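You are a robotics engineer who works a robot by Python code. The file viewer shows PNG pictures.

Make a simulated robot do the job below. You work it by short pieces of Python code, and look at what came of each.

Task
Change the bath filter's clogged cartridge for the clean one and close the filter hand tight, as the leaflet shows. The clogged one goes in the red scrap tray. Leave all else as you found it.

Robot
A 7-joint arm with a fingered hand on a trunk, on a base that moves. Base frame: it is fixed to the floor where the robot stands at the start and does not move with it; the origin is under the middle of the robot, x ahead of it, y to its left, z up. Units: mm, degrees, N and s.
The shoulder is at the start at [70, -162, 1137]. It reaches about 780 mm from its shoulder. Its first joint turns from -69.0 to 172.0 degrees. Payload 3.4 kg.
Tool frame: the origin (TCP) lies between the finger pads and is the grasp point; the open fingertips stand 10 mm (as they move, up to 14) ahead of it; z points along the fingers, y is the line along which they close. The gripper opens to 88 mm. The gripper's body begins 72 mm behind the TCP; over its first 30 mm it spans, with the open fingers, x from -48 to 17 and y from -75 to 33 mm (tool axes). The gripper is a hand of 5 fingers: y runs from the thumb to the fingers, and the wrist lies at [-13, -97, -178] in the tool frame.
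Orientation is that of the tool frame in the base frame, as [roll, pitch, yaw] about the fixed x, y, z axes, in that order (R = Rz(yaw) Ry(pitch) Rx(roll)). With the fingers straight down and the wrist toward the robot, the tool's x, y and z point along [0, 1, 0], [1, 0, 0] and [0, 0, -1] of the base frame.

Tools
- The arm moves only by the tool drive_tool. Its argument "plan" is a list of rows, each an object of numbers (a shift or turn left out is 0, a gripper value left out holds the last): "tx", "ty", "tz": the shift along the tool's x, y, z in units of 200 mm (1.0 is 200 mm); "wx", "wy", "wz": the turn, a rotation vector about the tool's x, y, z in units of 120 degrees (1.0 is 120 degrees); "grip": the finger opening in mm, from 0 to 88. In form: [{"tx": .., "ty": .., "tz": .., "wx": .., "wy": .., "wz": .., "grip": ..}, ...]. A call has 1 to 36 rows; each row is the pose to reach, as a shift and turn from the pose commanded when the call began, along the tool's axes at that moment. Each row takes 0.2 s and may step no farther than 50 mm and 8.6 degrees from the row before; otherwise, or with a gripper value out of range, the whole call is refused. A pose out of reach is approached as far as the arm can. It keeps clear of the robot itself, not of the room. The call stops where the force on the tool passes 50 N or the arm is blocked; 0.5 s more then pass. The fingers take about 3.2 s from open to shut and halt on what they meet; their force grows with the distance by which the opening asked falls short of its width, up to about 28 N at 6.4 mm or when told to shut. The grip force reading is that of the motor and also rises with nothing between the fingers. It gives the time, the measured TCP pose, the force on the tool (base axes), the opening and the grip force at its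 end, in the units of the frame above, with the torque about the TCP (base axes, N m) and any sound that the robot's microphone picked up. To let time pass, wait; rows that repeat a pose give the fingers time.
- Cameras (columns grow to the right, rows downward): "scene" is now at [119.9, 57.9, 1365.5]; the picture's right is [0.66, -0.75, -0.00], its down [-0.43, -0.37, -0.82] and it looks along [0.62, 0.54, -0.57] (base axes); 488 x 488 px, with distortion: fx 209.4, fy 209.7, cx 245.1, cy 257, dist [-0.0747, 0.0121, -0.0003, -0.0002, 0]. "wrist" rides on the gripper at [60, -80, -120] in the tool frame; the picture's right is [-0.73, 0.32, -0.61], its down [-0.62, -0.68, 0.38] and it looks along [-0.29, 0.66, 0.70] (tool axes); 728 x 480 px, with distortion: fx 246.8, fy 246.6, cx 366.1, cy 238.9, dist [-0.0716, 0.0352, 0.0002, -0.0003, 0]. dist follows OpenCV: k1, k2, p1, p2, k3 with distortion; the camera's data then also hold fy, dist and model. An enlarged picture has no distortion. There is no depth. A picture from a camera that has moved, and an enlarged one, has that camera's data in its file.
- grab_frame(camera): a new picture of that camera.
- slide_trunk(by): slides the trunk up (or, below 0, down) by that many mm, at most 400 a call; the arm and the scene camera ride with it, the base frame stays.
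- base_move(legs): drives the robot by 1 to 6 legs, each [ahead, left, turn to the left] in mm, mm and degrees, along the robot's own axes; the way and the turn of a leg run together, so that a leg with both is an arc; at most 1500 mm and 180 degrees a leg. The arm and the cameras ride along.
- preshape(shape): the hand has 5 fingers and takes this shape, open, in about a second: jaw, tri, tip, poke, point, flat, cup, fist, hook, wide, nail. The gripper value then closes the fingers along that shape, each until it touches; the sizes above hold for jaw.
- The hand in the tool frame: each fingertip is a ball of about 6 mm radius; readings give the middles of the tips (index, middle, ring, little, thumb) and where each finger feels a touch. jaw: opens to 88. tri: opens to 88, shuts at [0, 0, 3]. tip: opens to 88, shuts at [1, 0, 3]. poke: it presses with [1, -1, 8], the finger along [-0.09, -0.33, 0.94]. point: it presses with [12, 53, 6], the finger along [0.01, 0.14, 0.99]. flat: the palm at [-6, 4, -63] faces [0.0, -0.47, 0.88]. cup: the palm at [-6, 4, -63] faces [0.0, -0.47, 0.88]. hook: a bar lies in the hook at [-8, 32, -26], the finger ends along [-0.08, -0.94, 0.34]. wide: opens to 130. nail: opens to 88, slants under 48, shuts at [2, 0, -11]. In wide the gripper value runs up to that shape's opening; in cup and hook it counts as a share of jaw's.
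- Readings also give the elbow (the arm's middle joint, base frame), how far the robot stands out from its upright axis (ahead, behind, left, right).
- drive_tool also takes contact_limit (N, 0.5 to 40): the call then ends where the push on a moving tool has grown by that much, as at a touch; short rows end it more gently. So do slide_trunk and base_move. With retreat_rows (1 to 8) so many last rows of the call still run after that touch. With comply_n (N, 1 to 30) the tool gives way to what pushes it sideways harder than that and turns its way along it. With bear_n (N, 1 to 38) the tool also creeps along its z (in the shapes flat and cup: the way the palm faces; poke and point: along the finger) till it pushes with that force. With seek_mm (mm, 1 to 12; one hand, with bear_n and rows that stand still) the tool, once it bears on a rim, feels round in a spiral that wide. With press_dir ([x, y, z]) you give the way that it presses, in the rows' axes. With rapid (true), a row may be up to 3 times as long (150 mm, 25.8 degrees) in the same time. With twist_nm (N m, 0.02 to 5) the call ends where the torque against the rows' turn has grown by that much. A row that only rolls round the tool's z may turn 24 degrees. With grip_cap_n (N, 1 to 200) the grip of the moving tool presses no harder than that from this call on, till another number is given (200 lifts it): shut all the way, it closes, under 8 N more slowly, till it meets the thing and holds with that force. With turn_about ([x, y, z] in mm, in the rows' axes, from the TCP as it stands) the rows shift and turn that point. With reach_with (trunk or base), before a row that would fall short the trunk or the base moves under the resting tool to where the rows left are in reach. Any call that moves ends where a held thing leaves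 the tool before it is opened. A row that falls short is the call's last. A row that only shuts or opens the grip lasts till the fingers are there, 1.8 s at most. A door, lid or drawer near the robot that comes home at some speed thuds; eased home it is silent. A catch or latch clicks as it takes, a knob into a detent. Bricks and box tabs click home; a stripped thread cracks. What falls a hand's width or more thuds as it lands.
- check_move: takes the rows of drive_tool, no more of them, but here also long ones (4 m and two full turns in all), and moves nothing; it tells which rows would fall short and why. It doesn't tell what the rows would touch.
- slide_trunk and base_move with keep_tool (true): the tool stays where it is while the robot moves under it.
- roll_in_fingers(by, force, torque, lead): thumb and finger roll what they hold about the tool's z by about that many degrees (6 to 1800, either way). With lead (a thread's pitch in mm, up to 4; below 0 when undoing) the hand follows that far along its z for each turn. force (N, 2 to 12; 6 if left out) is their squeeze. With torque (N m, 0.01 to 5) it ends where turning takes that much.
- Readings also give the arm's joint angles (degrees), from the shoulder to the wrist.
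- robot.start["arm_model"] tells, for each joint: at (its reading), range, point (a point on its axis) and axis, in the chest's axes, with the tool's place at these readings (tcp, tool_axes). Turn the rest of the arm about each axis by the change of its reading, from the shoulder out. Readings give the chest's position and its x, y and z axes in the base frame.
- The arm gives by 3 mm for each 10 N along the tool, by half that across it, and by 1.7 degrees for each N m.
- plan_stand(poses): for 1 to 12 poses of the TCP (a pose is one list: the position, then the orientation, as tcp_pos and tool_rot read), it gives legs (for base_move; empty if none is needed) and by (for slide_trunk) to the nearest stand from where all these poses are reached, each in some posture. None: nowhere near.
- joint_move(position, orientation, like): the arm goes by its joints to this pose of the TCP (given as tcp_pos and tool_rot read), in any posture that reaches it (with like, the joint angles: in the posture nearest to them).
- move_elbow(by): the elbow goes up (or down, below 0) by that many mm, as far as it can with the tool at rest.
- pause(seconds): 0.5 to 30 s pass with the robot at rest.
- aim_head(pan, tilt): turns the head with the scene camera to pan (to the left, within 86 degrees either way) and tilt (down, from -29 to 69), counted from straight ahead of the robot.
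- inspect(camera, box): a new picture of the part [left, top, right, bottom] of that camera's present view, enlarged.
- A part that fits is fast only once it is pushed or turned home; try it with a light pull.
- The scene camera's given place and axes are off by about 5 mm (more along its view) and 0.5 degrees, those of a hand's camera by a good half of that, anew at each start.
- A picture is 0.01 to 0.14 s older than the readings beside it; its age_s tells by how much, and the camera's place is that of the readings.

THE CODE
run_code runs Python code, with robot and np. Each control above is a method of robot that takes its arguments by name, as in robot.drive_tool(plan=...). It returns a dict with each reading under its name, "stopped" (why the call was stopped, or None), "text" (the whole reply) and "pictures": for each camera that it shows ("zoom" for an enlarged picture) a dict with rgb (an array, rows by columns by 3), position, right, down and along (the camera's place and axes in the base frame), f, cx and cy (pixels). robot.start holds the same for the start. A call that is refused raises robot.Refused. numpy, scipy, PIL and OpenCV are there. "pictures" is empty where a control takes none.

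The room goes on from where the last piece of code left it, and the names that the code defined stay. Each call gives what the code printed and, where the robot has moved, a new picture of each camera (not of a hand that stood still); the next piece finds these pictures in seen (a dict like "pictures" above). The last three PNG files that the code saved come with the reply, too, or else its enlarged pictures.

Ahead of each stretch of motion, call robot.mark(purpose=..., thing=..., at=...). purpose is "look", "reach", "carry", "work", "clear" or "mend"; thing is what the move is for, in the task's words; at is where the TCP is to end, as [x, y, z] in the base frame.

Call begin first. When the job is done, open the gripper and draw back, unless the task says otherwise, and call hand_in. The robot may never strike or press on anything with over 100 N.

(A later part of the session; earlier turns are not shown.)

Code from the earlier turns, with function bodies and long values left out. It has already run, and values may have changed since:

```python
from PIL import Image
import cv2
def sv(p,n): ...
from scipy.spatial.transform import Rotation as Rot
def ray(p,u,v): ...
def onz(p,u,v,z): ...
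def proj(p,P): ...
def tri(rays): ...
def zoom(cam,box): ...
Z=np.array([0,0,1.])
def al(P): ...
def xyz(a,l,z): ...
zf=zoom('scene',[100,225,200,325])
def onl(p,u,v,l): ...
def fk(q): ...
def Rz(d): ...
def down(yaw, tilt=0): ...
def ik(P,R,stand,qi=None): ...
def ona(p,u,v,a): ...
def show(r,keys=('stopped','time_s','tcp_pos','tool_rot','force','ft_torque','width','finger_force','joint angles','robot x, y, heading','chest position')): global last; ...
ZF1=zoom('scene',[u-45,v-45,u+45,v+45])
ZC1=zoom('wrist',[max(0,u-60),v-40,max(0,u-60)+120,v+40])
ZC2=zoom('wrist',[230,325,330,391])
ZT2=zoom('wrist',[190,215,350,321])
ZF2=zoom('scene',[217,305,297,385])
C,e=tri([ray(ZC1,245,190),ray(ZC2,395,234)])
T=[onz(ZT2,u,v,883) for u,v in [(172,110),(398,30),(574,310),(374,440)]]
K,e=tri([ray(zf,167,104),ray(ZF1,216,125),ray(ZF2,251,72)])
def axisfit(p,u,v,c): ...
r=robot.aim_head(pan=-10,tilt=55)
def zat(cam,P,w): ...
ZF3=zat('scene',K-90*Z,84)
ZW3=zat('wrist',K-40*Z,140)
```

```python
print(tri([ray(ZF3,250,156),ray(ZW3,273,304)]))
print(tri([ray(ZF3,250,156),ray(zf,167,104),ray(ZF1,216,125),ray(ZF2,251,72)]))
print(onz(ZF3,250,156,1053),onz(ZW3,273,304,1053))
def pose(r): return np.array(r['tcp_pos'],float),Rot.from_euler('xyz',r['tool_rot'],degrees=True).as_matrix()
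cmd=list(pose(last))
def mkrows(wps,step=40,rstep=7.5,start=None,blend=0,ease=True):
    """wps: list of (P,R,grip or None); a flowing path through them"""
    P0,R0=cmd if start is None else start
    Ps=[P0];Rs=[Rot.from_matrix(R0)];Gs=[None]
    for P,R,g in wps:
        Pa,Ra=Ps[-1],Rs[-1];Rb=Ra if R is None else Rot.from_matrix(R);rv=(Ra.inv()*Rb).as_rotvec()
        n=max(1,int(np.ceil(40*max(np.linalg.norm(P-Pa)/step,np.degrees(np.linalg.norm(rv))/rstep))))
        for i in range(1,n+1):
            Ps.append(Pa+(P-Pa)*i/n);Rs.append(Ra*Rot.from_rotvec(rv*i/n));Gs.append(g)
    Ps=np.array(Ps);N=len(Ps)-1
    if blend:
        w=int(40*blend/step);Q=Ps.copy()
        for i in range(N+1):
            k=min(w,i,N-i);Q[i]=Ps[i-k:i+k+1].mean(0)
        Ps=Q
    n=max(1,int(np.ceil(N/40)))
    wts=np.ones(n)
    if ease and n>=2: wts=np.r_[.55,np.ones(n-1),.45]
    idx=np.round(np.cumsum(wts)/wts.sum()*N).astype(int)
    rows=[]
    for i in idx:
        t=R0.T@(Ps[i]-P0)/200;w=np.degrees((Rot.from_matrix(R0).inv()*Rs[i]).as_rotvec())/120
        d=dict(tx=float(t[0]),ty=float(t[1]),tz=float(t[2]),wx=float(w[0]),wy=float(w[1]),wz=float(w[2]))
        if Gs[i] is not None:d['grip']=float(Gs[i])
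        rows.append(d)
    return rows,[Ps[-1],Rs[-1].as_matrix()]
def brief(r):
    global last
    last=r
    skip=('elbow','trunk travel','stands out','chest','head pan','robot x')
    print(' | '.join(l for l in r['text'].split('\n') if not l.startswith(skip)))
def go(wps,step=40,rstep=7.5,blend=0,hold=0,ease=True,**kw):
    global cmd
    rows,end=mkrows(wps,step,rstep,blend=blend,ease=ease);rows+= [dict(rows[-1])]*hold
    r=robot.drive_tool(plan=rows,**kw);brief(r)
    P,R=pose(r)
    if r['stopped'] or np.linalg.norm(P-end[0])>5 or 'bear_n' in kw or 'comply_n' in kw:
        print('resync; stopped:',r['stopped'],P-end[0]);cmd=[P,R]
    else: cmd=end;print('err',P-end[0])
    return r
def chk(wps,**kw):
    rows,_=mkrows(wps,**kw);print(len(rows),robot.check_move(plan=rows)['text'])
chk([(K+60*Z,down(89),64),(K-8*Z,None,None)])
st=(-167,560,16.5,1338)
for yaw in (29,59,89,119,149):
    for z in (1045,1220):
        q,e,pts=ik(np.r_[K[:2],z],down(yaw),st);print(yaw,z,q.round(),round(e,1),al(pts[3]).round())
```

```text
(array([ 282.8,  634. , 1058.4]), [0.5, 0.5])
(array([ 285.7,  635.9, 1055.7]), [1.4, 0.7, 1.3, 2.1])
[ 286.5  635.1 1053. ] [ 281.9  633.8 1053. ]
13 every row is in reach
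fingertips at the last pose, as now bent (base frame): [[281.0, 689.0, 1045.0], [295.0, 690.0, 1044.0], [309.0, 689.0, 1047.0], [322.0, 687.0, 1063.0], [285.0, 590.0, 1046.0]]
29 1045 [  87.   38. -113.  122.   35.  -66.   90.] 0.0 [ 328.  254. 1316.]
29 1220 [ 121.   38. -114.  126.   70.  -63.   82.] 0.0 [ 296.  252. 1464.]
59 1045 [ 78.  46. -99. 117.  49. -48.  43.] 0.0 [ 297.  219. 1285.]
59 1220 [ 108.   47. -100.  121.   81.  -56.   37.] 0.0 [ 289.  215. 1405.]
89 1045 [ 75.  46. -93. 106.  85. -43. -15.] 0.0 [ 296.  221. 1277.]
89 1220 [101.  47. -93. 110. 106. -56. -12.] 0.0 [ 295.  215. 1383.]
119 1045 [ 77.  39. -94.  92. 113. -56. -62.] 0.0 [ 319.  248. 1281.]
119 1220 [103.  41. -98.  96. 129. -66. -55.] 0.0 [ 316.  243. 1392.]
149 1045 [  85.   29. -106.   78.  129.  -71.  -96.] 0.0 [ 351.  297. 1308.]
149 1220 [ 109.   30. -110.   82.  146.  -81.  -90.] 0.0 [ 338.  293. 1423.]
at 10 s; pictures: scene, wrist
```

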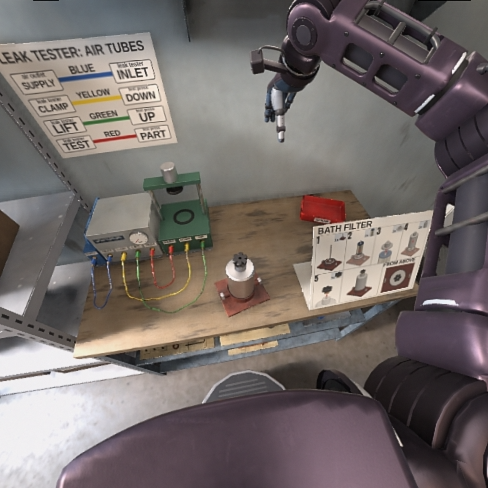

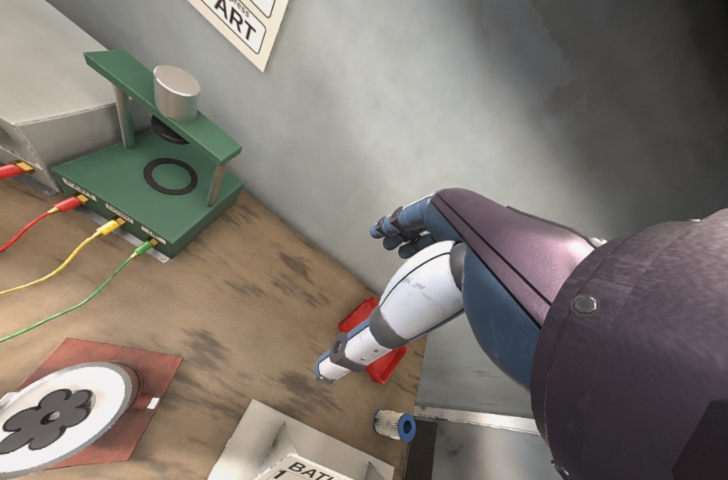

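```python
K=np.array([283.5,634.5,1055.])
robot.mark(purpose='reach',thing='bath filter knob',at=[283.5,634.5,1051])
r=robot.preshape(shape='tip');brief(r)
r=go([(K+90*Z,down(89),66),(K+35*Z,None,66)],blend=40)
ZF4=zat('scene',K,82);sv(ZF4,'a.png')
ZW4=zat('wrist',K+10*Z,240);sv(ZW4,'b.png')
```

```text
time_s: 10.6 | tcp_pos: [441.3, 572.9, 1336.6] | tool_rot: [-179.9, -0.1, 106.3] | force: [0.8, 0.0, 0.1] | ft_torque: [0.0, -0.01, -0.01] | width: 87.9 | finger_force: 0.1 | shape: tip | fingertips: [[0.3, 48.5, 1.9], [-8.4, -2.8, -36.1], [-20.9, -4.7, -41.8], [-31.6, -6.2, -46.3], [0.2, -50.2, 0.3]] | joint angles: [112.5, 40.2, -89.2, 86.2, 79.5, -80.8, 46.8]
time_s: 14.3 | tcp_pos: [281.4, 633.8, 1090.0] | tool_rot: [180.0, 0.1, 179.0] | force: [0.0, 0.2, 0.0] | ft_torque: [0.01, 0.0, 0.01] | width: 68.1 | finger_force: 0.1 | shape: tip | fingertips: [[-0.5, 38.6, 4.1], [-7.1, -2.2, -38.8], [-21.2, -6.2, -46.5], [-30.5, -6.9, -51.9], [-0.6, -39.3, 3.5]] | joint angles: [84.8, 47.9, -97.5, 111.4, 89.6, -44.2, -11.9] | joints allow a turn about the tool's z of: [180.0, -100.0]
err [-2.1 -0.7  0. ]
at 14 s; pictures: scene, wrist, a.png, b.png
```

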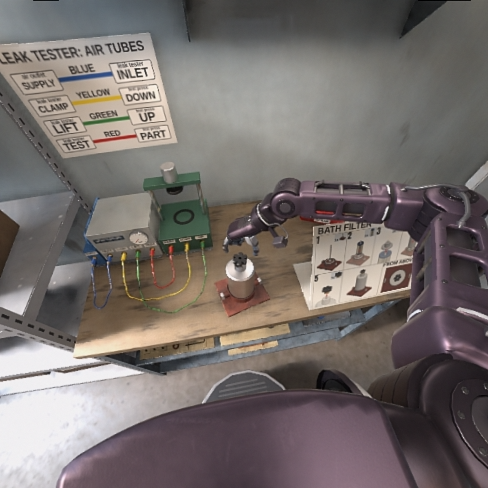

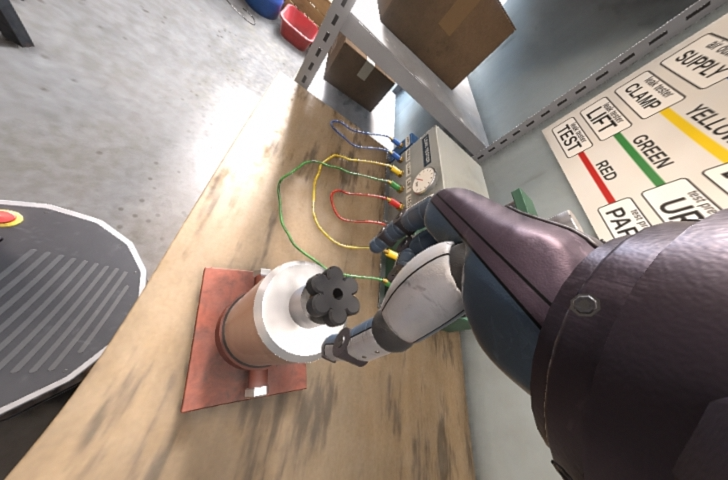

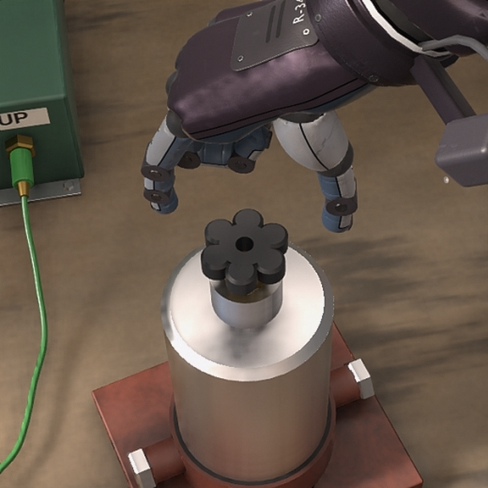

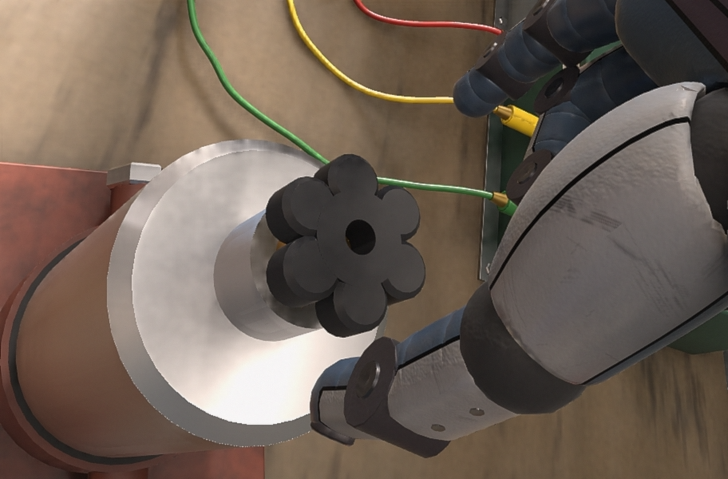

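```python
def tips(r):
    P,R=pose(r);return np.array(r['fingertips'])@R.T+P
def circ(c,rad,n=48):
    t=np.linspace(0,2*np.pi,n);return np.array(c)+rad*np.stack([np.cos(t),np.sin(t),0*t],1)
def over(p,name,balls=(),curves=(),s=2):
    im=cv2.resize(p['rgb'],None,fx=s,fy=s,interpolation=cv2.INTER_CUBIC).copy()
    cs=list(curves)
    for b in balls:
        d=b-p['position'];d/=np.linalg.norm(d);e1=np.cross(d,p['right']);e1/=np.linalg.norm(e1);e2=np.cross(d,e1)
        t=np.linspace(0,2*np.pi,32);cs.append(b+6*(np.outer(np.cos(t),e1)+np.outer(np.sin(t),e2)))
    for c in cs:
        cv2.polylines(im,[np.round(((proj(p,c)+.5)*s-.5)*16).astype(np.int32)],False,(0,255,0),1,cv2.LINE_AA,4)
    Image.fromarray(im).save(name)
r4=last;tp=tips(last)[[0,4]]
print(proj(ZF4,tp),proj(ZW4,tp))
print(tri([ray(ZF4,244,244),ray(ZW4,361,237)]),tri([ray(ZW3,273,304),ray(ZW4,361,237)]))
for z in (1052,1055,1058):
    print(onz(ZF4,244,244,z),onz(ZW4,361,237,z),[round(float(np.linalg.norm(onz(ZW4,*a,z)-onz(ZW4,*b,z))),1) for a,b in [((352,155),(368,326)),((287,192),(421,283)),((417,205),(288,278))]])
over(ZF4,'a.png',tp);over(ZW4,'b.png',tp)
```

```text
[[160.  201.7]
 [330.9 218.7]] [[467.7  88.3]
 [338.5 389. ]]
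(array([ 282.8,  635. , 1060. ]), [1.3, 1.3]) (array([ 283.1,  633.8, 1063. ]), [0.7, 0.7])
[ 286.9  635.3 1052. ] [ 287.3  640.3 1052. ] [43.6, 43.8, 44.2]
[ 284.8  634.9 1055. ] [ 286.   638.7 1055. ] [42.8, 43.0, 43.4]
[ 282.8  634.6 1058. ] [ 284.8  637.1 1058. ] [41.9, 42.1, 42.5]
at 14 s; pictures: a.png, b.png
```

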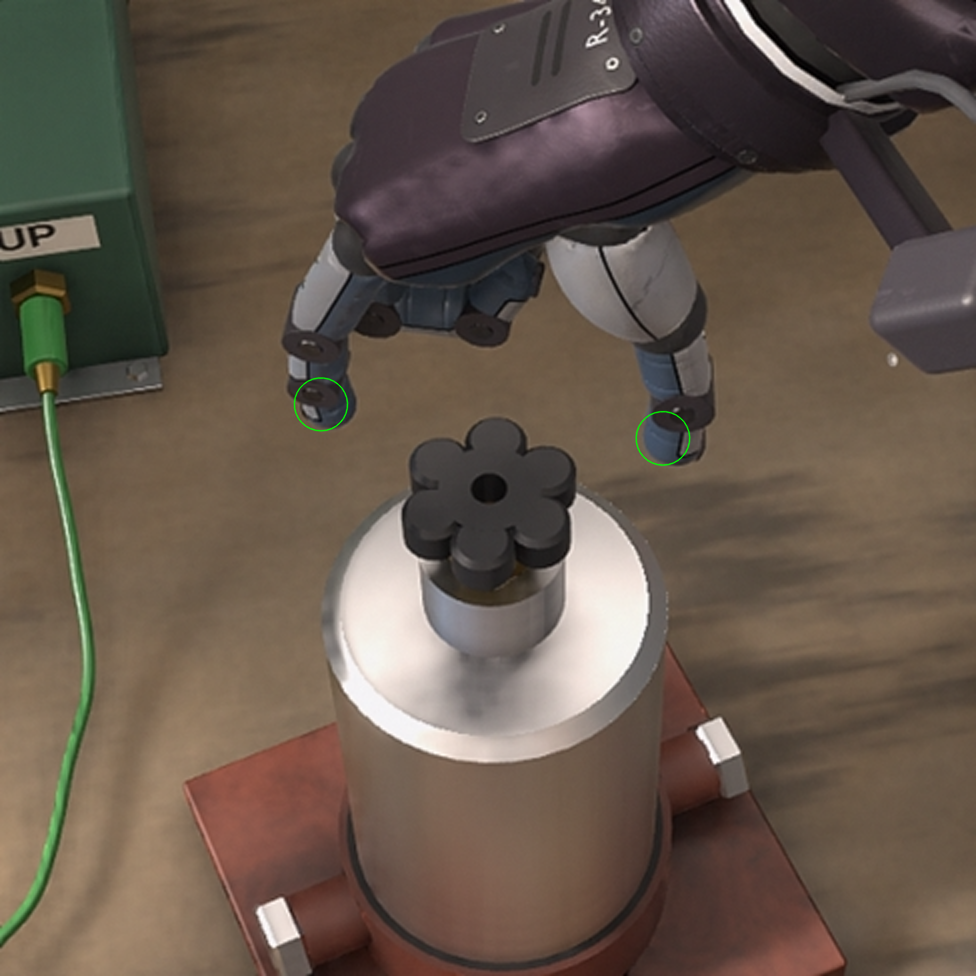

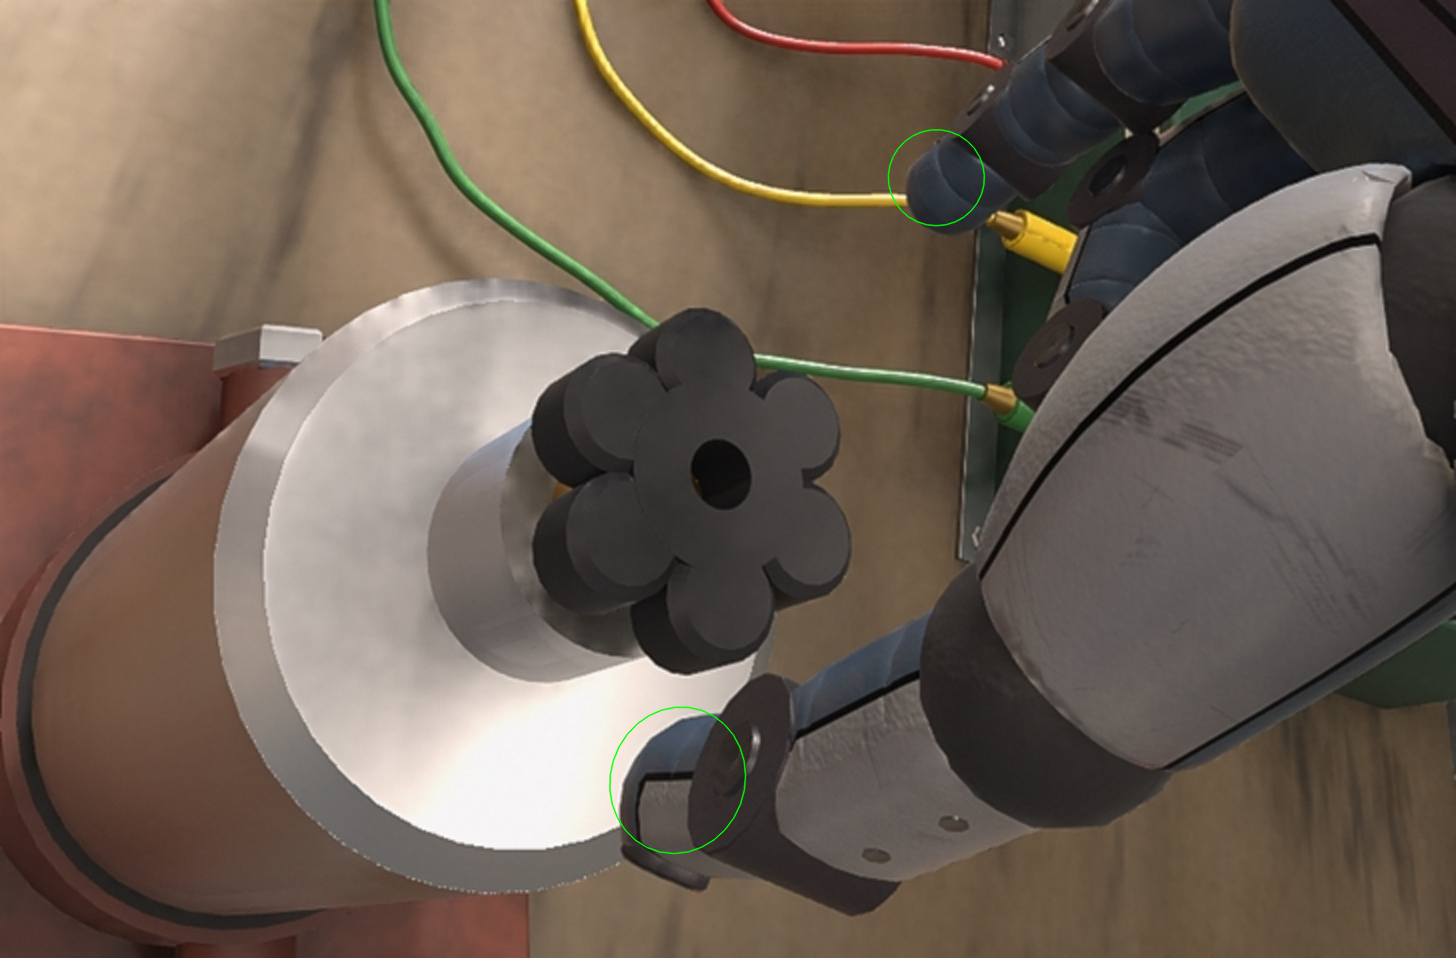

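```python
K,e=tri([ray(ZF4,241,246),ray(ZW4,354,231)]);print(K,e)
def zfor(p,u,v,c,rad,near=True):
    o,d=ray(p,u,v);a=d[:2]@d[:2];b=2*d[:2]@(o-c)[:2];cc=(o-c)[:2]@(o-c)[:2]-rad**2
    s=np.sqrt(max(b*b-4*a*cc,0));t=(-b-s if near else -b+s)/2/a;return round(float((o+t*d)[2]),1)
print('lobe bottom',zfor(ZF4,240-3,294+2,K,21),'boss top',zfor(ZF4,246-3,303+2,K,17),'boss bottom',zfor(ZF4,246-3,328+2,K,17))
print('boss top',zfor(ZW4,250-7,256-6,K,17),'boss bottom',zfor(ZW4,214-7,278-6,K,17),'housing edge',zfor(ZW4,108-7,295-6,K,43),'housing bottom',zfor(ZW4,21-7,390-6,K,43))
print(axisfit(ZW4,250-7,219-6,K),axisfit(ZW4,300-7,335-6,K),axisfit(ZW4,100-7,222-6,K),axisfit(ZW4,170-7,455-6,K))
for u,v in [(352,155),(368,326),(287,192),(421,283),(417,205),(288,278),(334,195),(375,196),(402,240),(383,283),(338,279),(317,236)]:
    d=onz(ZW4,u-7,v-6,K[2])-K;print(round(np.linalg.norm(d),1),round(np.degrees(np.arctan2(d[1],d[0]))%60,1),end='; ')
```

```text
[ 281.3  636.1 1059.3] [0.7, 0.7]
lobe bottom 1047.5 boss top 1033.2 boss bottom 1009.9
boss top 1035.2 boss bottom 1011.4 housing edge 1007.2 housing bottom 884.4
(np.float64(17.4), np.float64(1017.8)) (np.float64(17.8), np.float64(1020.2)) (np.float64(44.3), np.float64(952.2)) (np.float64(44.0), np.float64(937.5))
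21.0 2.1; 20.6 4.4; 21.0 3.1; 20.5 59.4; 20.7 57.7; 21.1 58.8; 11.8 32.4; 12.1 33.3; 12.8 30.4; 12.5 30.8; 11.7 29.5; 11.1 31.9;
at 14 s; pictures: none, as the robot has not moved
```

```python
cmd=list(pose(last))
AXIS=np.array([281.8,635.6,0])
robot.mark(purpose='reach',thing='bath filter knob',at=[281.8,635.6,1058])
r=go([(AXIS+1058*Z,down(91),52)],step=15,contact_limit=8)
r=go([(cmd[0],None,0)],hold=2,grip_cap_n=8)
ZF5=zat('scene',K,82);sv(ZF5,'a.png')
ZW5=zat('wrist',K-5*Z,240);sv(ZW5,'b.png')
```

```text
time_s: 16.1 | tcp_pos: [283.4, 636.7, 1058.7] | tool_rot: [-179.8, -0.2, -179.1] | force: [0.3, 0.0, 0.4] | ft_torque: [0.03, 0.0, 0.01] | width: 53.9 | finger_force: 0.1 | shape: tip | fingertips: [[0.0, 31.4, 4.2], [-7.1, -2.2, -38.8], [-20.7, -5.5, -46.7], [-30.2, -7.4, -51.3], [-0.4, -32.4, 3.3]] | joint angles: [81.0, 46.1, -98.3, 108.0, 89.2, -42.3, -16.2] | joints allow a turn about the tool's z of: [180.0, -110.0]
err [1.6 1.1 0.7]
time_s: 17.9 | tcp_pos: [282.9, 637.0, 1058.8] | tool_rot: [-179.9, -0.2, -179.1] | force: [-1.1, 0.8, -0.1] | mean force: [-0.28, 0.42, 0.03] | ft_torque: [0.04, 0.02, 0.01] | width: 31.2 | finger_force: 4.3 | shape: tip | fingertips: [[-0.6, 21.7, 4.0], [-7.7, -3.0, -44.3], [-20.6, -5.7, -51.4], [-30.1, -5.8, -54.3], [0.9, -22.9, 2.9]] | touch: [[-1.3, 18.0, 3.7], -, -, -, [-1.2, -18.7, 2.5]] | joint angles: [81.0, 46.1, -98.3, 108.1, 89.2, -42.3, -16.2] | joints allow a turn about the tool's z of: [180.0, -110.0]
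err [1.1 1.4 0.8]
at 18 s; pictures: scene, wrist, a.png, b.png
```

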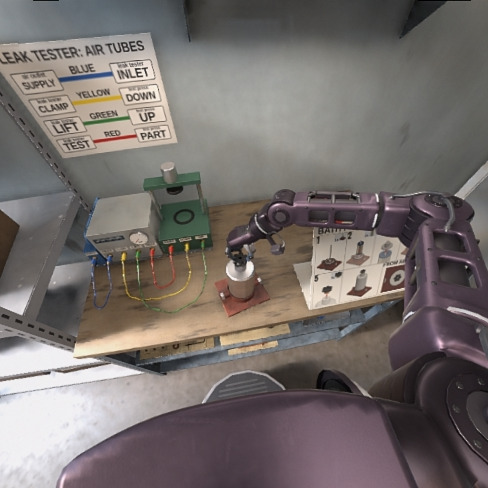

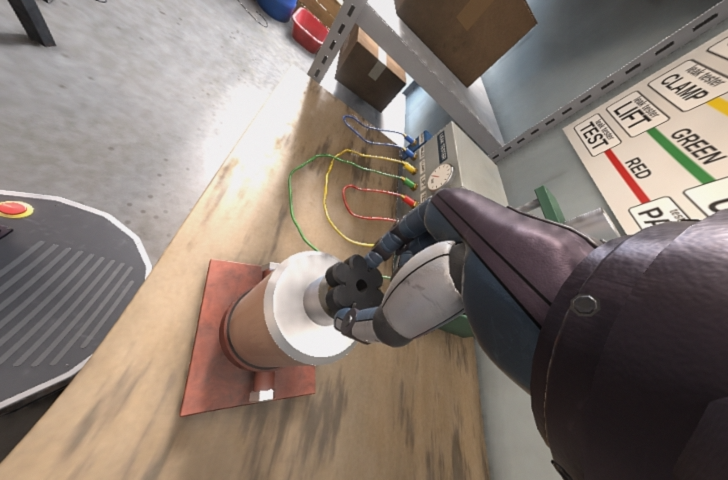

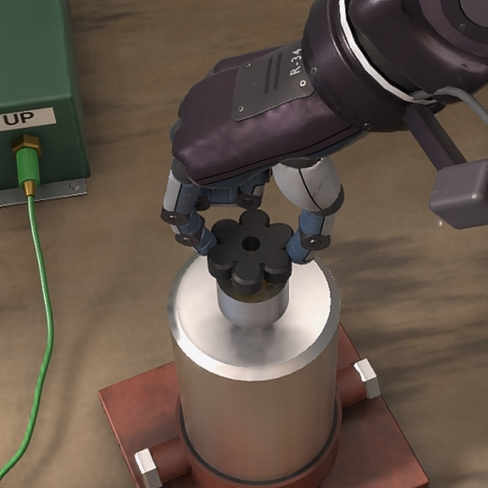

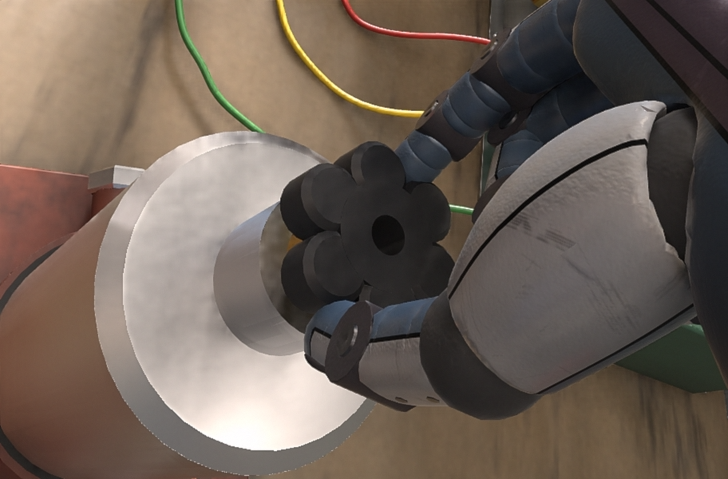

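```python
r5=last
robot.mark(purpose='work',thing='bath filter knob',at=[282,636,1058])
r=go([(cmd[0],down(91),0)],grip_cap_n=25)
for y in (96,103):
    r=go([(cmd[0],down(y),0)],rstep=4,twist_nm=1.5)
    if r['stopped']:break
sv(zat('scene',K,82),'a.png')
ZW6=zat('wrist',K-5*Z,240);sv(ZW6,'b.png')
```

```text
time_s: 18.6 | tcp_pos: [283.1, 636.8, 1058.6] | tool_rot: [-179.9, -0.2, -179.1] | force: [-0.7, 1.1, -0.1] | mean force: [-1.03, 0.89, -0.06] | ft_torque: [0.03, -0.01, 0.01] | width: 31.0 | finger_force: 10.7 | shape: tip | fingertips: [[1.4, 21.4, 3.0], [-8.2, -3.3, -46.9], [-21.7, -4.4, -53.0], [-31.4, -4.8, -57.3], [0.6, -21.8, 2.6]] | touch: [[0.1, 18.0, 2.8], -, -, -, [0.8, -18.5, 1.5]] | joint angles: [80.9, 46.2, -98.3, 108.1, 89.2, -42.2, -16.2] | joints allow a turn about the tool's z of: [180.0, -110.0]
err [1.3 1.2 0.6]
time_s: 19.7 | tcp_pos: [283.6, 637.2, 1058.6] | tool_rot: [-179.9, -0.3, -173.8] | force: [0.4, 0.6, 0.3] | ft_torque: [-0.02, -0.03, -0.04] | width: 31.0 | finger_force: 20.0 | shape: tip | fingertips: [[1.4, 21.4, 3.0], [-7.7, -1.9, -48.5], [-21.0, -4.2, -55.9], [-30.6, -5.0, -59.1], [2.3, -22.4, 2.1]] | touch: [[1.1, 17.9, 3.3], -, -, -, [1.2, -18.2, 1.9]] | joint angles: [80.3, 45.4, -97.0, 105.5, 95.2, -44.3, -25.9] | joints allow a turn about the tool's z of: [190.0, -100.0]
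err [1.8 1.6 0.6]
time_s: 20.8 | tcp_pos: [282.6, 637.0, 1058.4] | tool_rot: [179.8, -0.1, -166.8] | force: [-2.2, 0.8, -0.3] | ft_torque: [-0.02, 0.0, 0.03] | width: 29.2 | finger_force: 20.0 | shape: tip | fingertips: [[0.7, 20.7, 2.5], [-7.7, -2.5, -50.3], [-21.2, -2.2, -55.9], [-30.9, -4.3, -60.8], [0.5, -21.6, 1.6]] | touch: [[0.3, 17.4, 2.8], -, -, -, [0.0, -16.6, 2.0]] | joint angles: [79.0, 44.4, -95.0, 102.6, 101.4, -47.7, -37.5] | joints allow a turn about the tool's z of: [190.0, -90.0]
err [0.8 1.4 0.4]
at 21 s; pictures: scene, wrist, a.png, b.png
```

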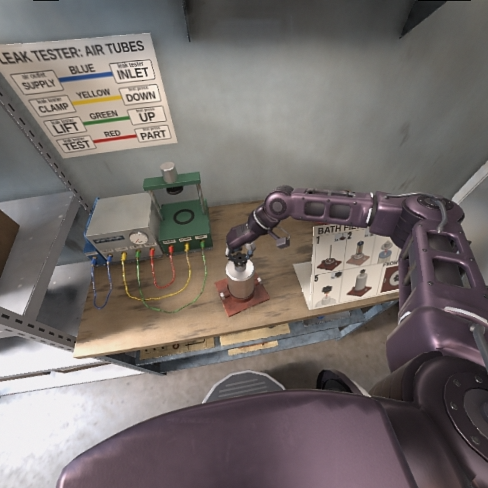

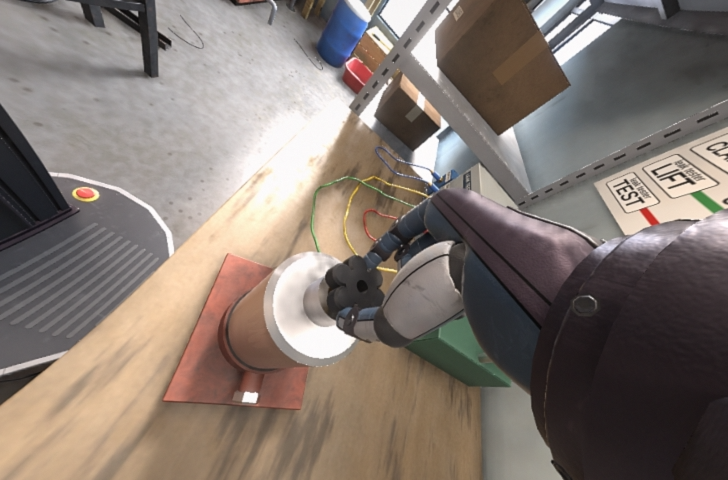

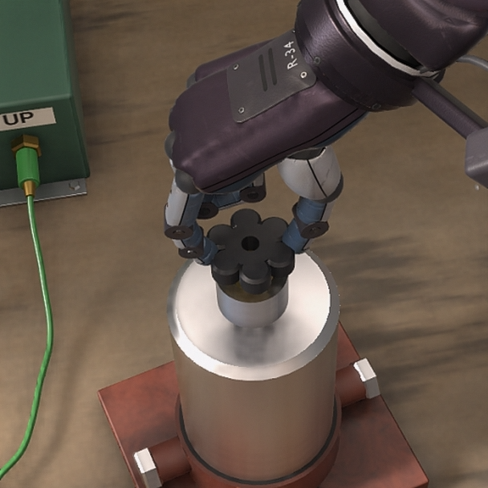

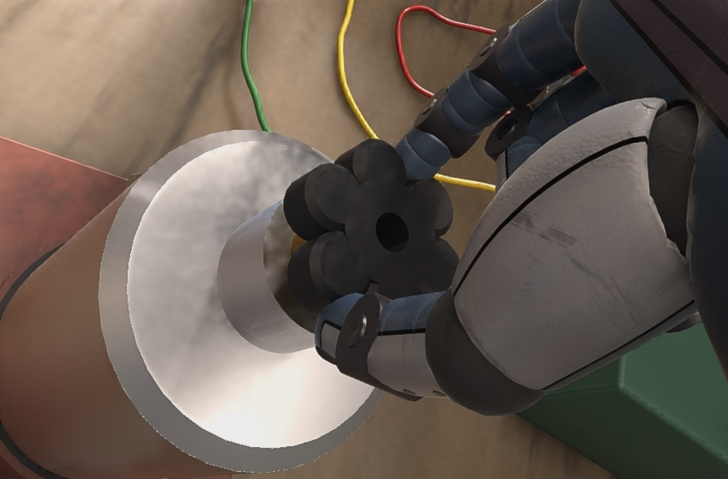

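```python
robot.mark(purpose='work',thing='bath filter knob',at=[282,636,1068])
r=robot.roll_in_fingers(by=-360,force=6,lead=-1.5);brief(r);cmd=list(pose(r))
ZF7=zat('scene',K,82);sv(ZF7,'a.png')
ZW7=zat('wrist',K-5*Z,240);sv(ZW7,'b.png')
```

```text
time_s: 67.1 | tcp_pos: [280.4, 635.9, 1060.4] | tool_rot: [-179.9, 0.1, 72.2] | force: [0.6, 0.1, 1.1] | mean force: [-0.01, -0.01, -0.11] | ft_torque: [0.02, 0.01, -0.01] | width: 41.0 | finger_force: 0.0 | shape: tip | fingertips: [[-0.7, 26.0, 2.9], [-6.6, -3.2, -40.7], [-20.8, -5.8, -50.0], [-31.3, -7.8, -53.6], [0.4, -28.2, 3.9]] | joint angles: [111.8, 8.0, -137.9, 117.7, 64.6, -70.9, 149.4] | fingers rolled: -360.0 | strokes: 5
at 67 s; pictures: scene, wrist, a.png, b.png
```

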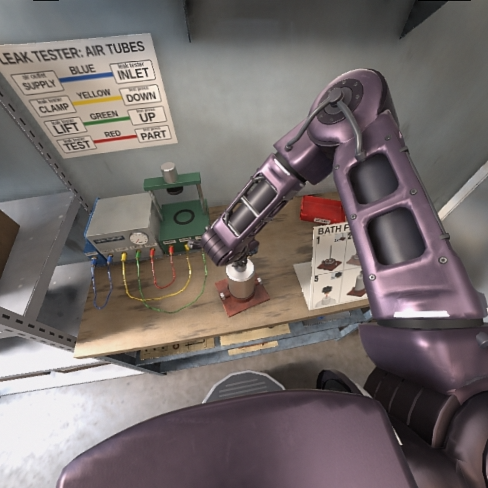

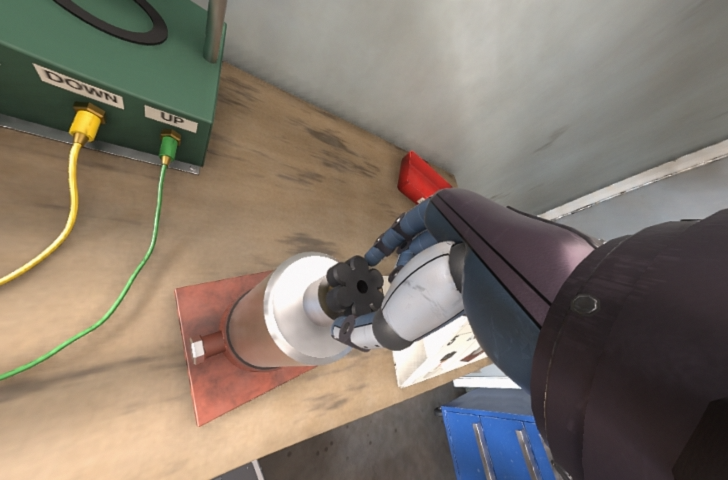

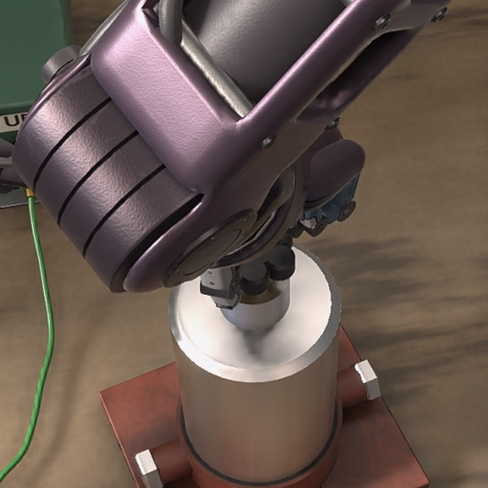

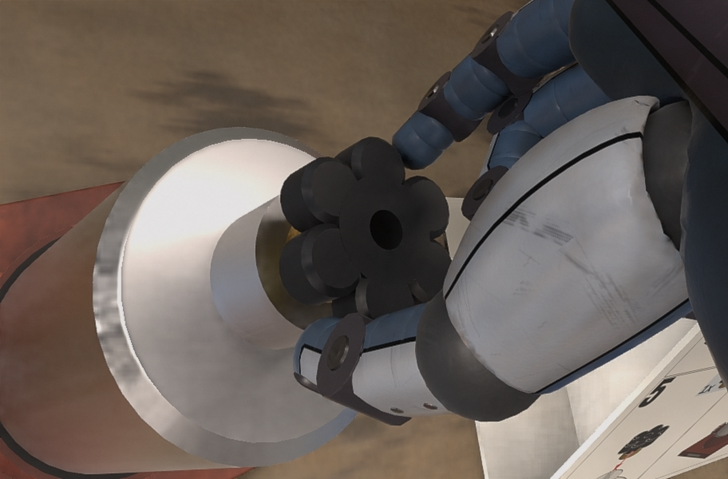

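```python
def turnrows(deg,dz,grip=None,rs=15):
    n=int(np.ceil(abs(deg)/rs));w=np.r_[.5,np.ones(n-1),.5];s=np.cumsum(w)/w.sum()
    rows=[dict(wz=float(-deg*f/120),tz=float(-dz*f/200)) for f in s]
    if grip is not None:
        for d in rows:d['grip']=grip
    return rows
def turn(deg,dz,grip=None,pre=0,hold=0,rs=15,quiet=False,**kw):
    """deg: counter-clockwise from above; dz up"""
    global cmd,last
    rows=[dict(grip=grip)]*pre+turnrows(deg,dz,grip,rs);rows+=[dict(rows[-1])]*hold
    r=robot.drive_tool(plan=rows,**kw);last=r
    print('t',r['time_s'],r['tcp_pos'],'yaw',round((r['tool_rot'][2]-90+90)%360-90,1),'F',r.get('mean force',r['force']),'T',r['ft_torque'],'w',r['width'],r['finger_force'],r['stopped'],[l for l in r['text'].split('\n') if 'sound' in l or 'hear' in l])
    if r['stopped'] or 'bear_n' in kw: cmd=list(pose(r))
    else: cmd=[cmd[0]+dz*Z,Rz(deg)@cmd[1]]
    return r
print(robot.check_move(plan=turnrows(179.9,2))['text'])
r=turn(179.9,0.75+1.2,grip=0,pre=1,hold=2,rs=13,grip_cap_n=12,twist_nm=0.6)
brief(r)
ZF8=zat('scene',K,82);sv(ZF8,'a.png')
ZW8=zat('wrist',K-5*Z,240);sv(ZW8,'b.png')
```

```text
every row is in reach
fingertips at the last pose, as now bent (base frame): [[256.0, 644.0, 1060.0], [286.0, 642.0, 1104.0], [293.0, 654.0, 1113.0], [297.0, 664.0, 1117.0], [307.0, 628.0, 1060.0]]
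t 71.9 [282.0, 635.8, 1062.4] yaw 162.2 F [-0.58, 1.22, -2.28] T [-0.01, -0.02, -0.06] w 29.5 12.1 None []
time_s: 71.9 | tcp_pos: [282.0, 635.8, 1062.4] | tool_rot: [179.6, 0.0, -107.8] | force: [-0.5, 1.4, -1.4] | mean force: [-0.58, 1.22, -2.28] | ft_torque: [-0.01, -0.02, -0.06] | width: 29.5 | finger_force: 12.1 | shape: tip | fingertips: [[-0.1, 20.6, 3.7], [-7.8, -2.2, -48.9], [-20.9, -4.0, -54.8], [-31.0, -4.9, -59.5], [0.5, -22.5, 2.9]] | touch: [[0.4, 18.8, 3.1], -, -, -, [0.4, -17.8, 2.4]] | joint angles: [89.5, 25.3, -110.8, 76.4, 133.0, -77.0, -107.0] | joints allow a turn about the tool's z of: [70.0, -30.0]
at 72 s; pictures: scene, wrist, a.png, b.png
```

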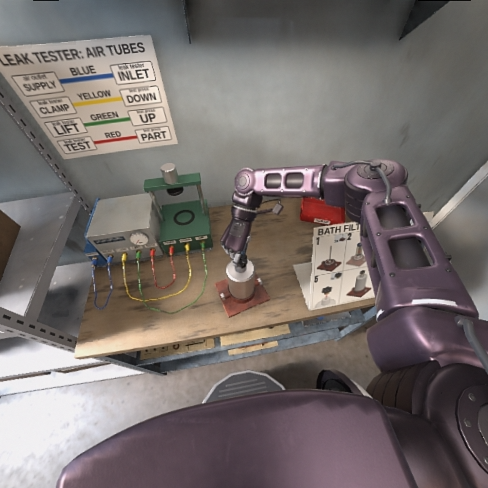

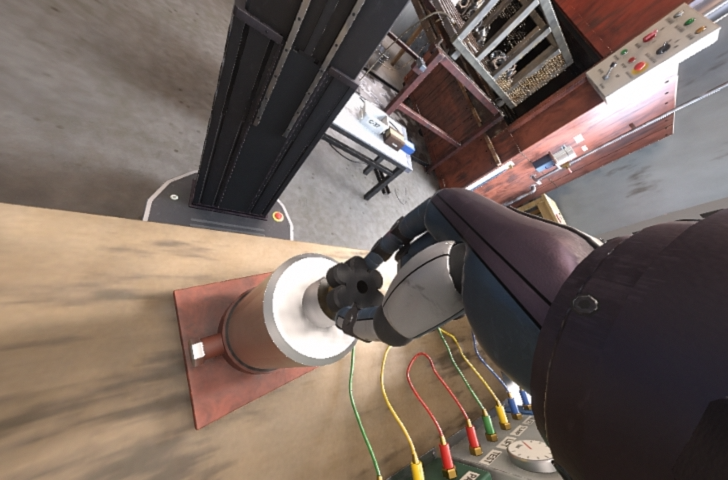

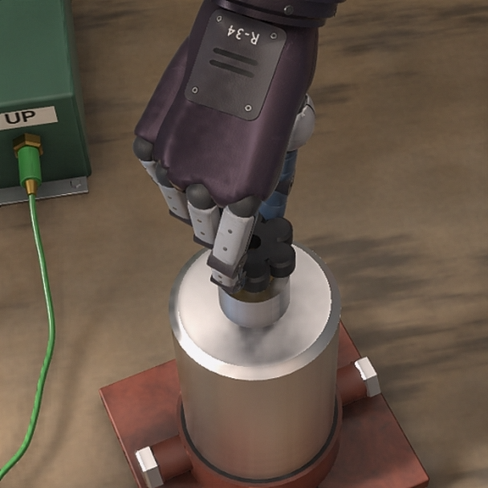

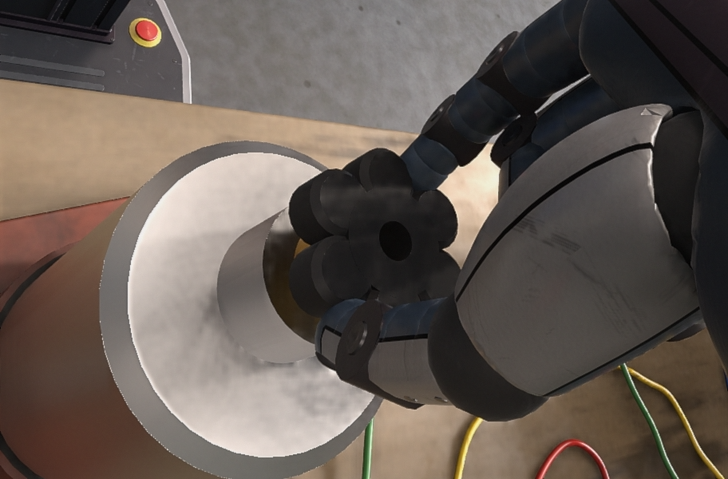

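```python
total=552
def undo(n,lead=1.5):
    global total
    for i in range(n):
        r=turn(-179.9,-1.2,grip=54,pre=1,rs=18)
        if r['stopped'] or abs(r['tool_rot'][2]-72.2)>3: print('check');return
        r=turn(179.9,lead/2+1.2,grip=0,pre=1,hold=2,rs=13,twist_nm=0.6);total+=180
        if r['stopped'] or r['mean force'][2]>-1.1 or r['width']>33: print('stop');return
undo(3);print(total)
ZF9=zat('scene',K,82);sv(ZF9,'a.png')
ZW9=zat('wrist',K-5*Z,240);sv(ZW9,'b.png')
```

```text
t 76.3 [281.1, 635.2, 1060.9] yaw -17.9 F [0.2, -0.3, -0.6] T [0.0, 0.04, 0.0] w 56.8 0.0 None []
t 81.6 [279.9, 637.1, 1062.8] yaw 162.2 F [-1.51, 1.5, -3.04] T [-0.01, -0.03, -0.01] w 29.6 11.8 None []
t 86.2 [280.8, 635.3, 1062.4] yaw -17.9 F [0.4, -0.2, -0.2] T [-0.05, 0.0, 0.02] w 53.7 0.0 None []
t 91.4 [280.2, 637.1, 1063.5] yaw 162.1 F [-0.64, 0.56, -2.44] T [0.0, -0.05, 0.02] w 29.6 5.5 None []
t 96.0 [281.0, 634.4, 1062.8] yaw -17.7 F [0.2, 0.1, 0.0] T [0.0, 0.0, -0.01] w 56.1 0.0 None []
t 100.8 [280.8, 636.3, 1062.1] yaw 162.5 F [-0.79, 0.82, -3.85] T [-0.01, -0.09, -0.02] w 29.7 11.8 None []
1092
at 101 s; pictures: scene, wrist, a.png, b.png
```

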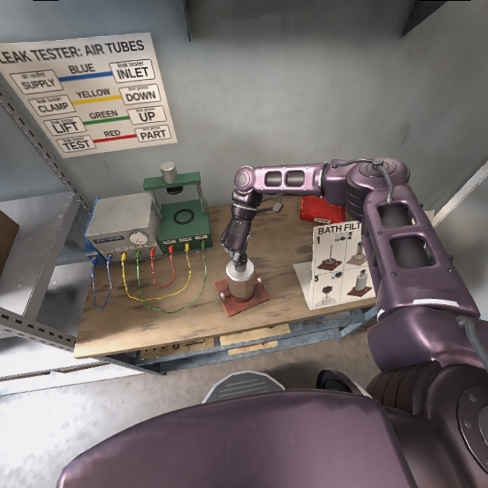

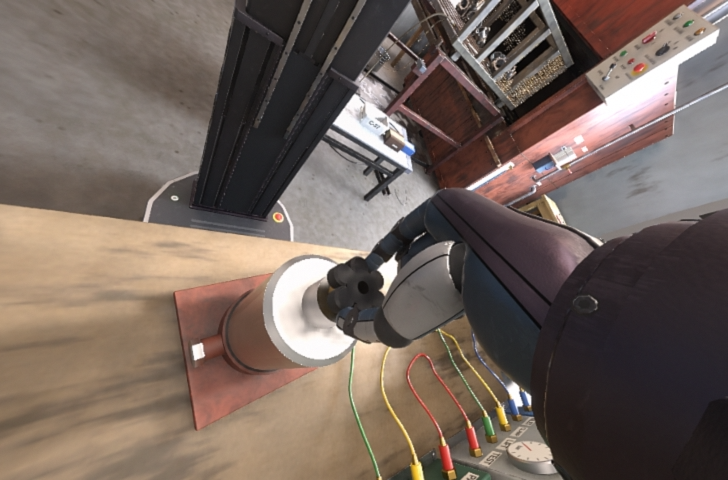

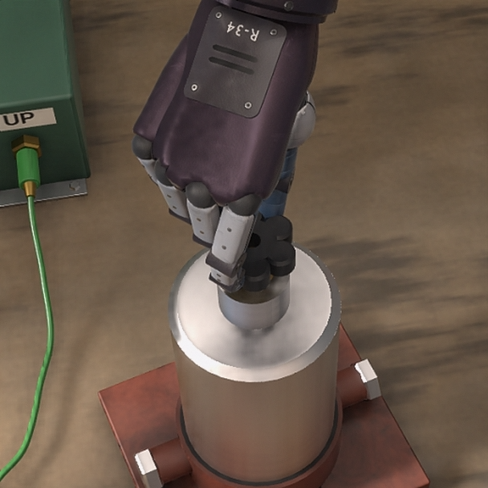

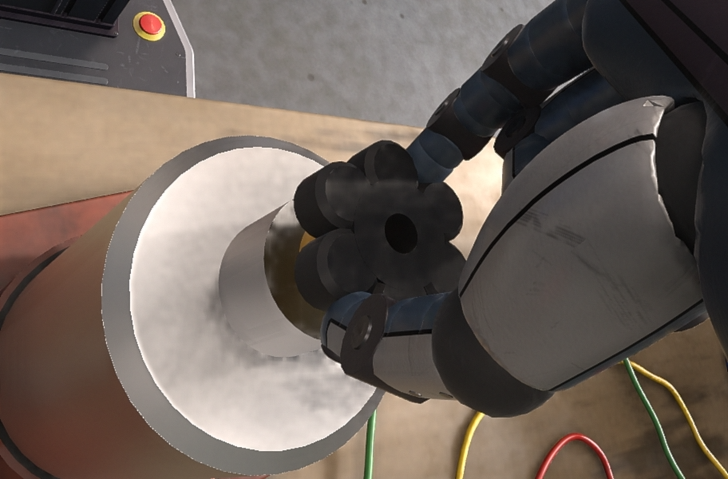

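```python
undo(4,1.25);print(total)
ZF10=zat('scene',K,82);sv(ZF10,'a.png')
ZW10=zat('wrist',K-5*Z,240);sv(ZW10,'b.png')
```

```text
t 105.6 [279.7, 635.5, 1065.2] yaw -17.6 F [0.2, -0.7, 0.4] T [0.01, 0.01, -0.02] w 53.9 0.1 None []
t 110.7 [280.4, 637.0, 1064.7] yaw 162.2 F [-0.06, 1.39, -0.01] T [0.01, -0.02, -0.05] w 31.2 5.2 None []
stop
1272
at 111 s; pictures: scene, wrist, a.png, b.png
```

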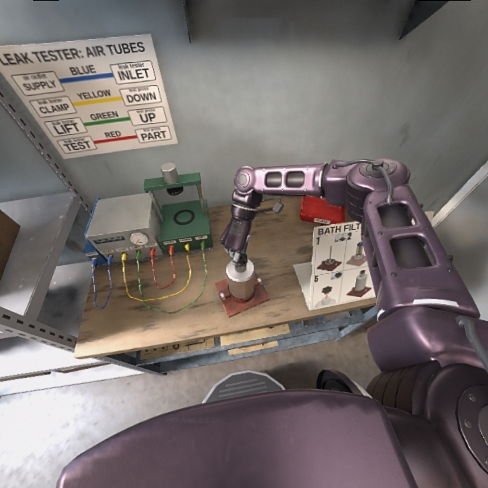

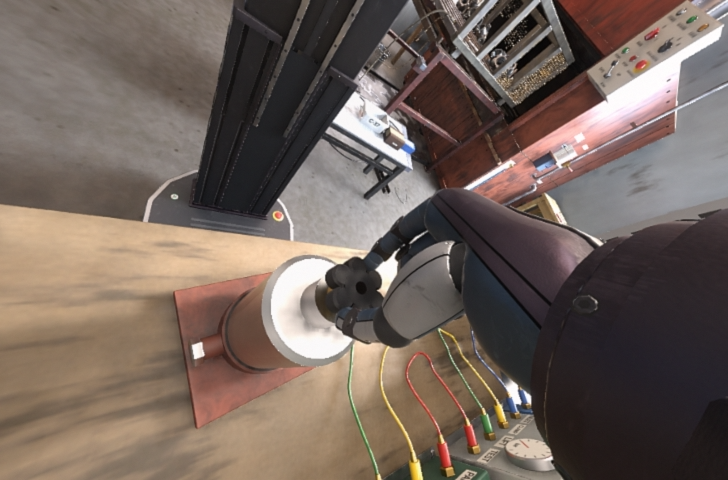

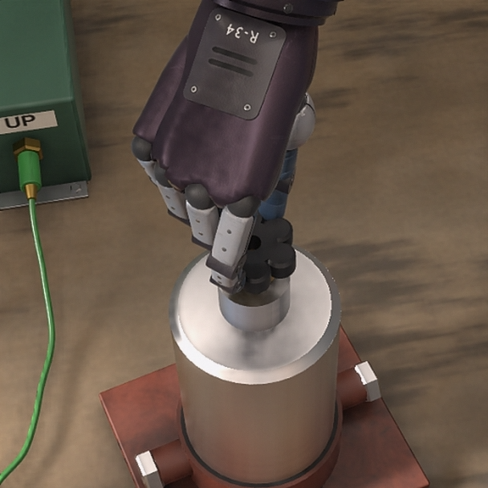

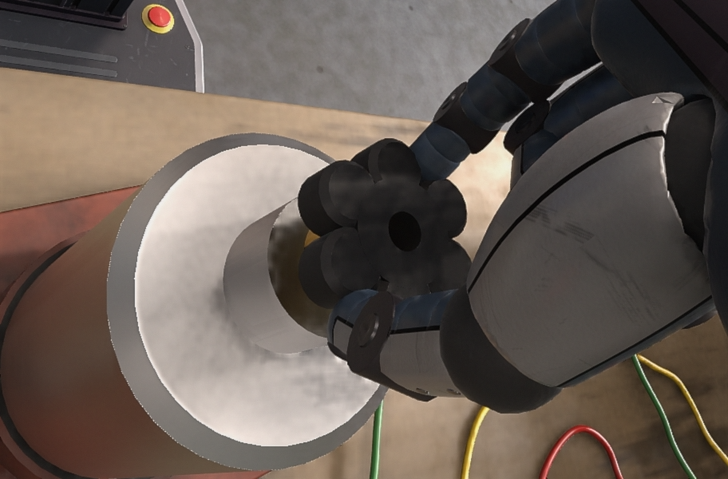

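```python
r=robot.drive_tool(plan=[dict(tz=-1.2/200),dict(tz=-2.5/200),dict(tz=-2.5/200),dict(tz=-2.5/200)],contact_limit=5);brief(r);cmd[0]=cmd[0]+2.5*Z
ZW11=zat('wrist',K-5*Z,240);sv(ZW11,'b.png')
```

```text
time_s: 112.0 | tcp_pos: [280.6, 637.3, 1069.4] | tool_rot: [179.7, 0.2, -107.8] | force: [-1.8, 1.5, 4.3] | mean force: [-1.26, 0.97, 2.58] | ft_torque: [0.0, -0.01, 0.02] | width: 27.2 | finger_force: 9.9 | shape: tip | fingertips: [[0.3, 17.7, 3.3], [-6.8, -3.1, -47.1], [-21.4, -4.2, -53.1], [-31.4, -5.4, -58.6], [0.1, -19.5, 2.4]] | touch: [[-0.6, 17.4, 8.1], -, -, -, [-0.8, -16.1, 7.0]] | joint angles: [90.1, 25.8, -110.0, 77.2, 132.7, -77.6, -105.9] | joints allow a turn about the tool's z of: [70.0, -30.0]
at 112 s; pictures: scene, wrist, b.png
```

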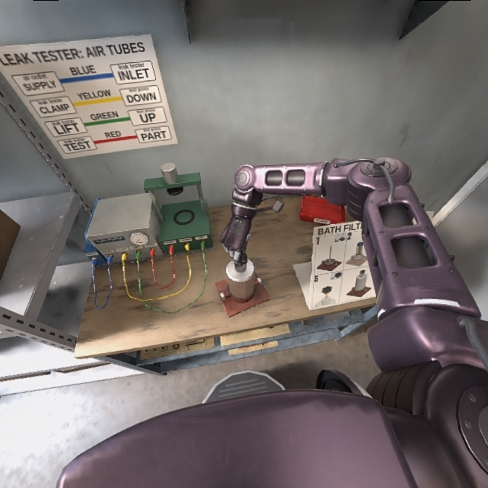

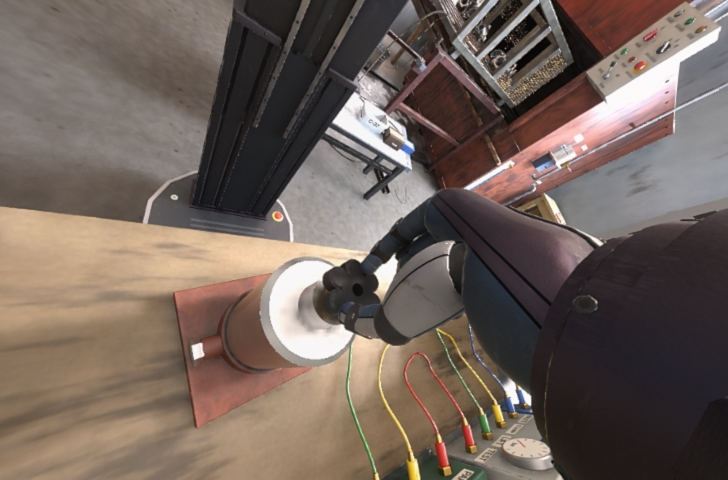

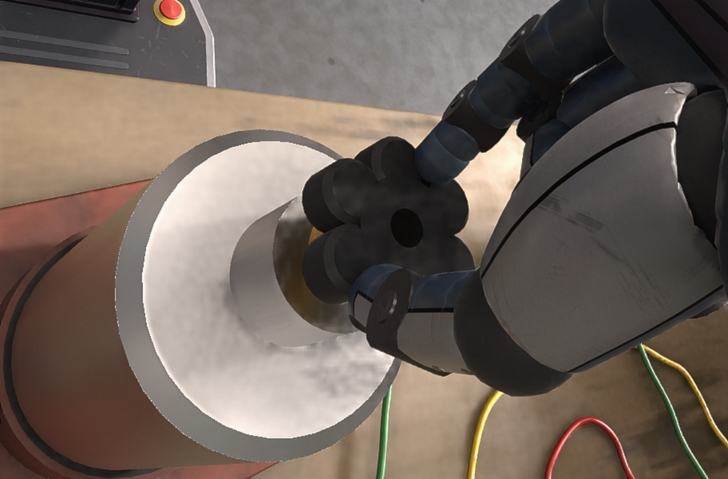

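```python
r=turn(-179.9,-10,grip=54,pre=1,rs=18)
r=turn(179.9,0.62+2,grip=0,pre=1,hold=2,rs=13,twist_nm=0.6);total+=180;print(r.get('touch'))
def undo(n,lead=1.25):
    global total
    for i in range(n):
        r=turn(-179.9,-2,grip=54,pre=1,rs=18)
        if r['stopped'] or abs(r['tool_rot'][2]-72.2)>3: print('check');return
        r=turn(179.9,lead/2+2,grip=0,pre=1,hold=2,rs=13,twist_nm=0.6);total+=180;print(r.get('touch'))
        if r['stopped'] or r['mean force'][2]>-1.1 or r['width']>33: print('stop');return
if not r['stopped'] and r['mean force'][2]<-1.1: undo(2)
print(total)
sv(zat('scene',K,82),'a.png')
ZW12=zat('wrist',K-5*Z,240);sv(ZW12,'b.png')
```

```text
t 117.0 [280.0, 635.1, 1057.0] yaw -17.8 F [-0.3, 0.3, 0.3] T [0.01, 0.01, 0.05] w 53.1 0.1 None []
t 121.9 [280.3, 635.9, 1060.9] yaw 162.4 F [-0.53, 0.15, -0.31] T [0.03, 0.02, 0.01] w 29.9 5.4 None []
[[-0.3, 17.6, 4.2], None, None, None, [-0.9, -17.8, 1.9]]
1452
at 122 s; pictures: scene, wrist, a.png, b.png
```

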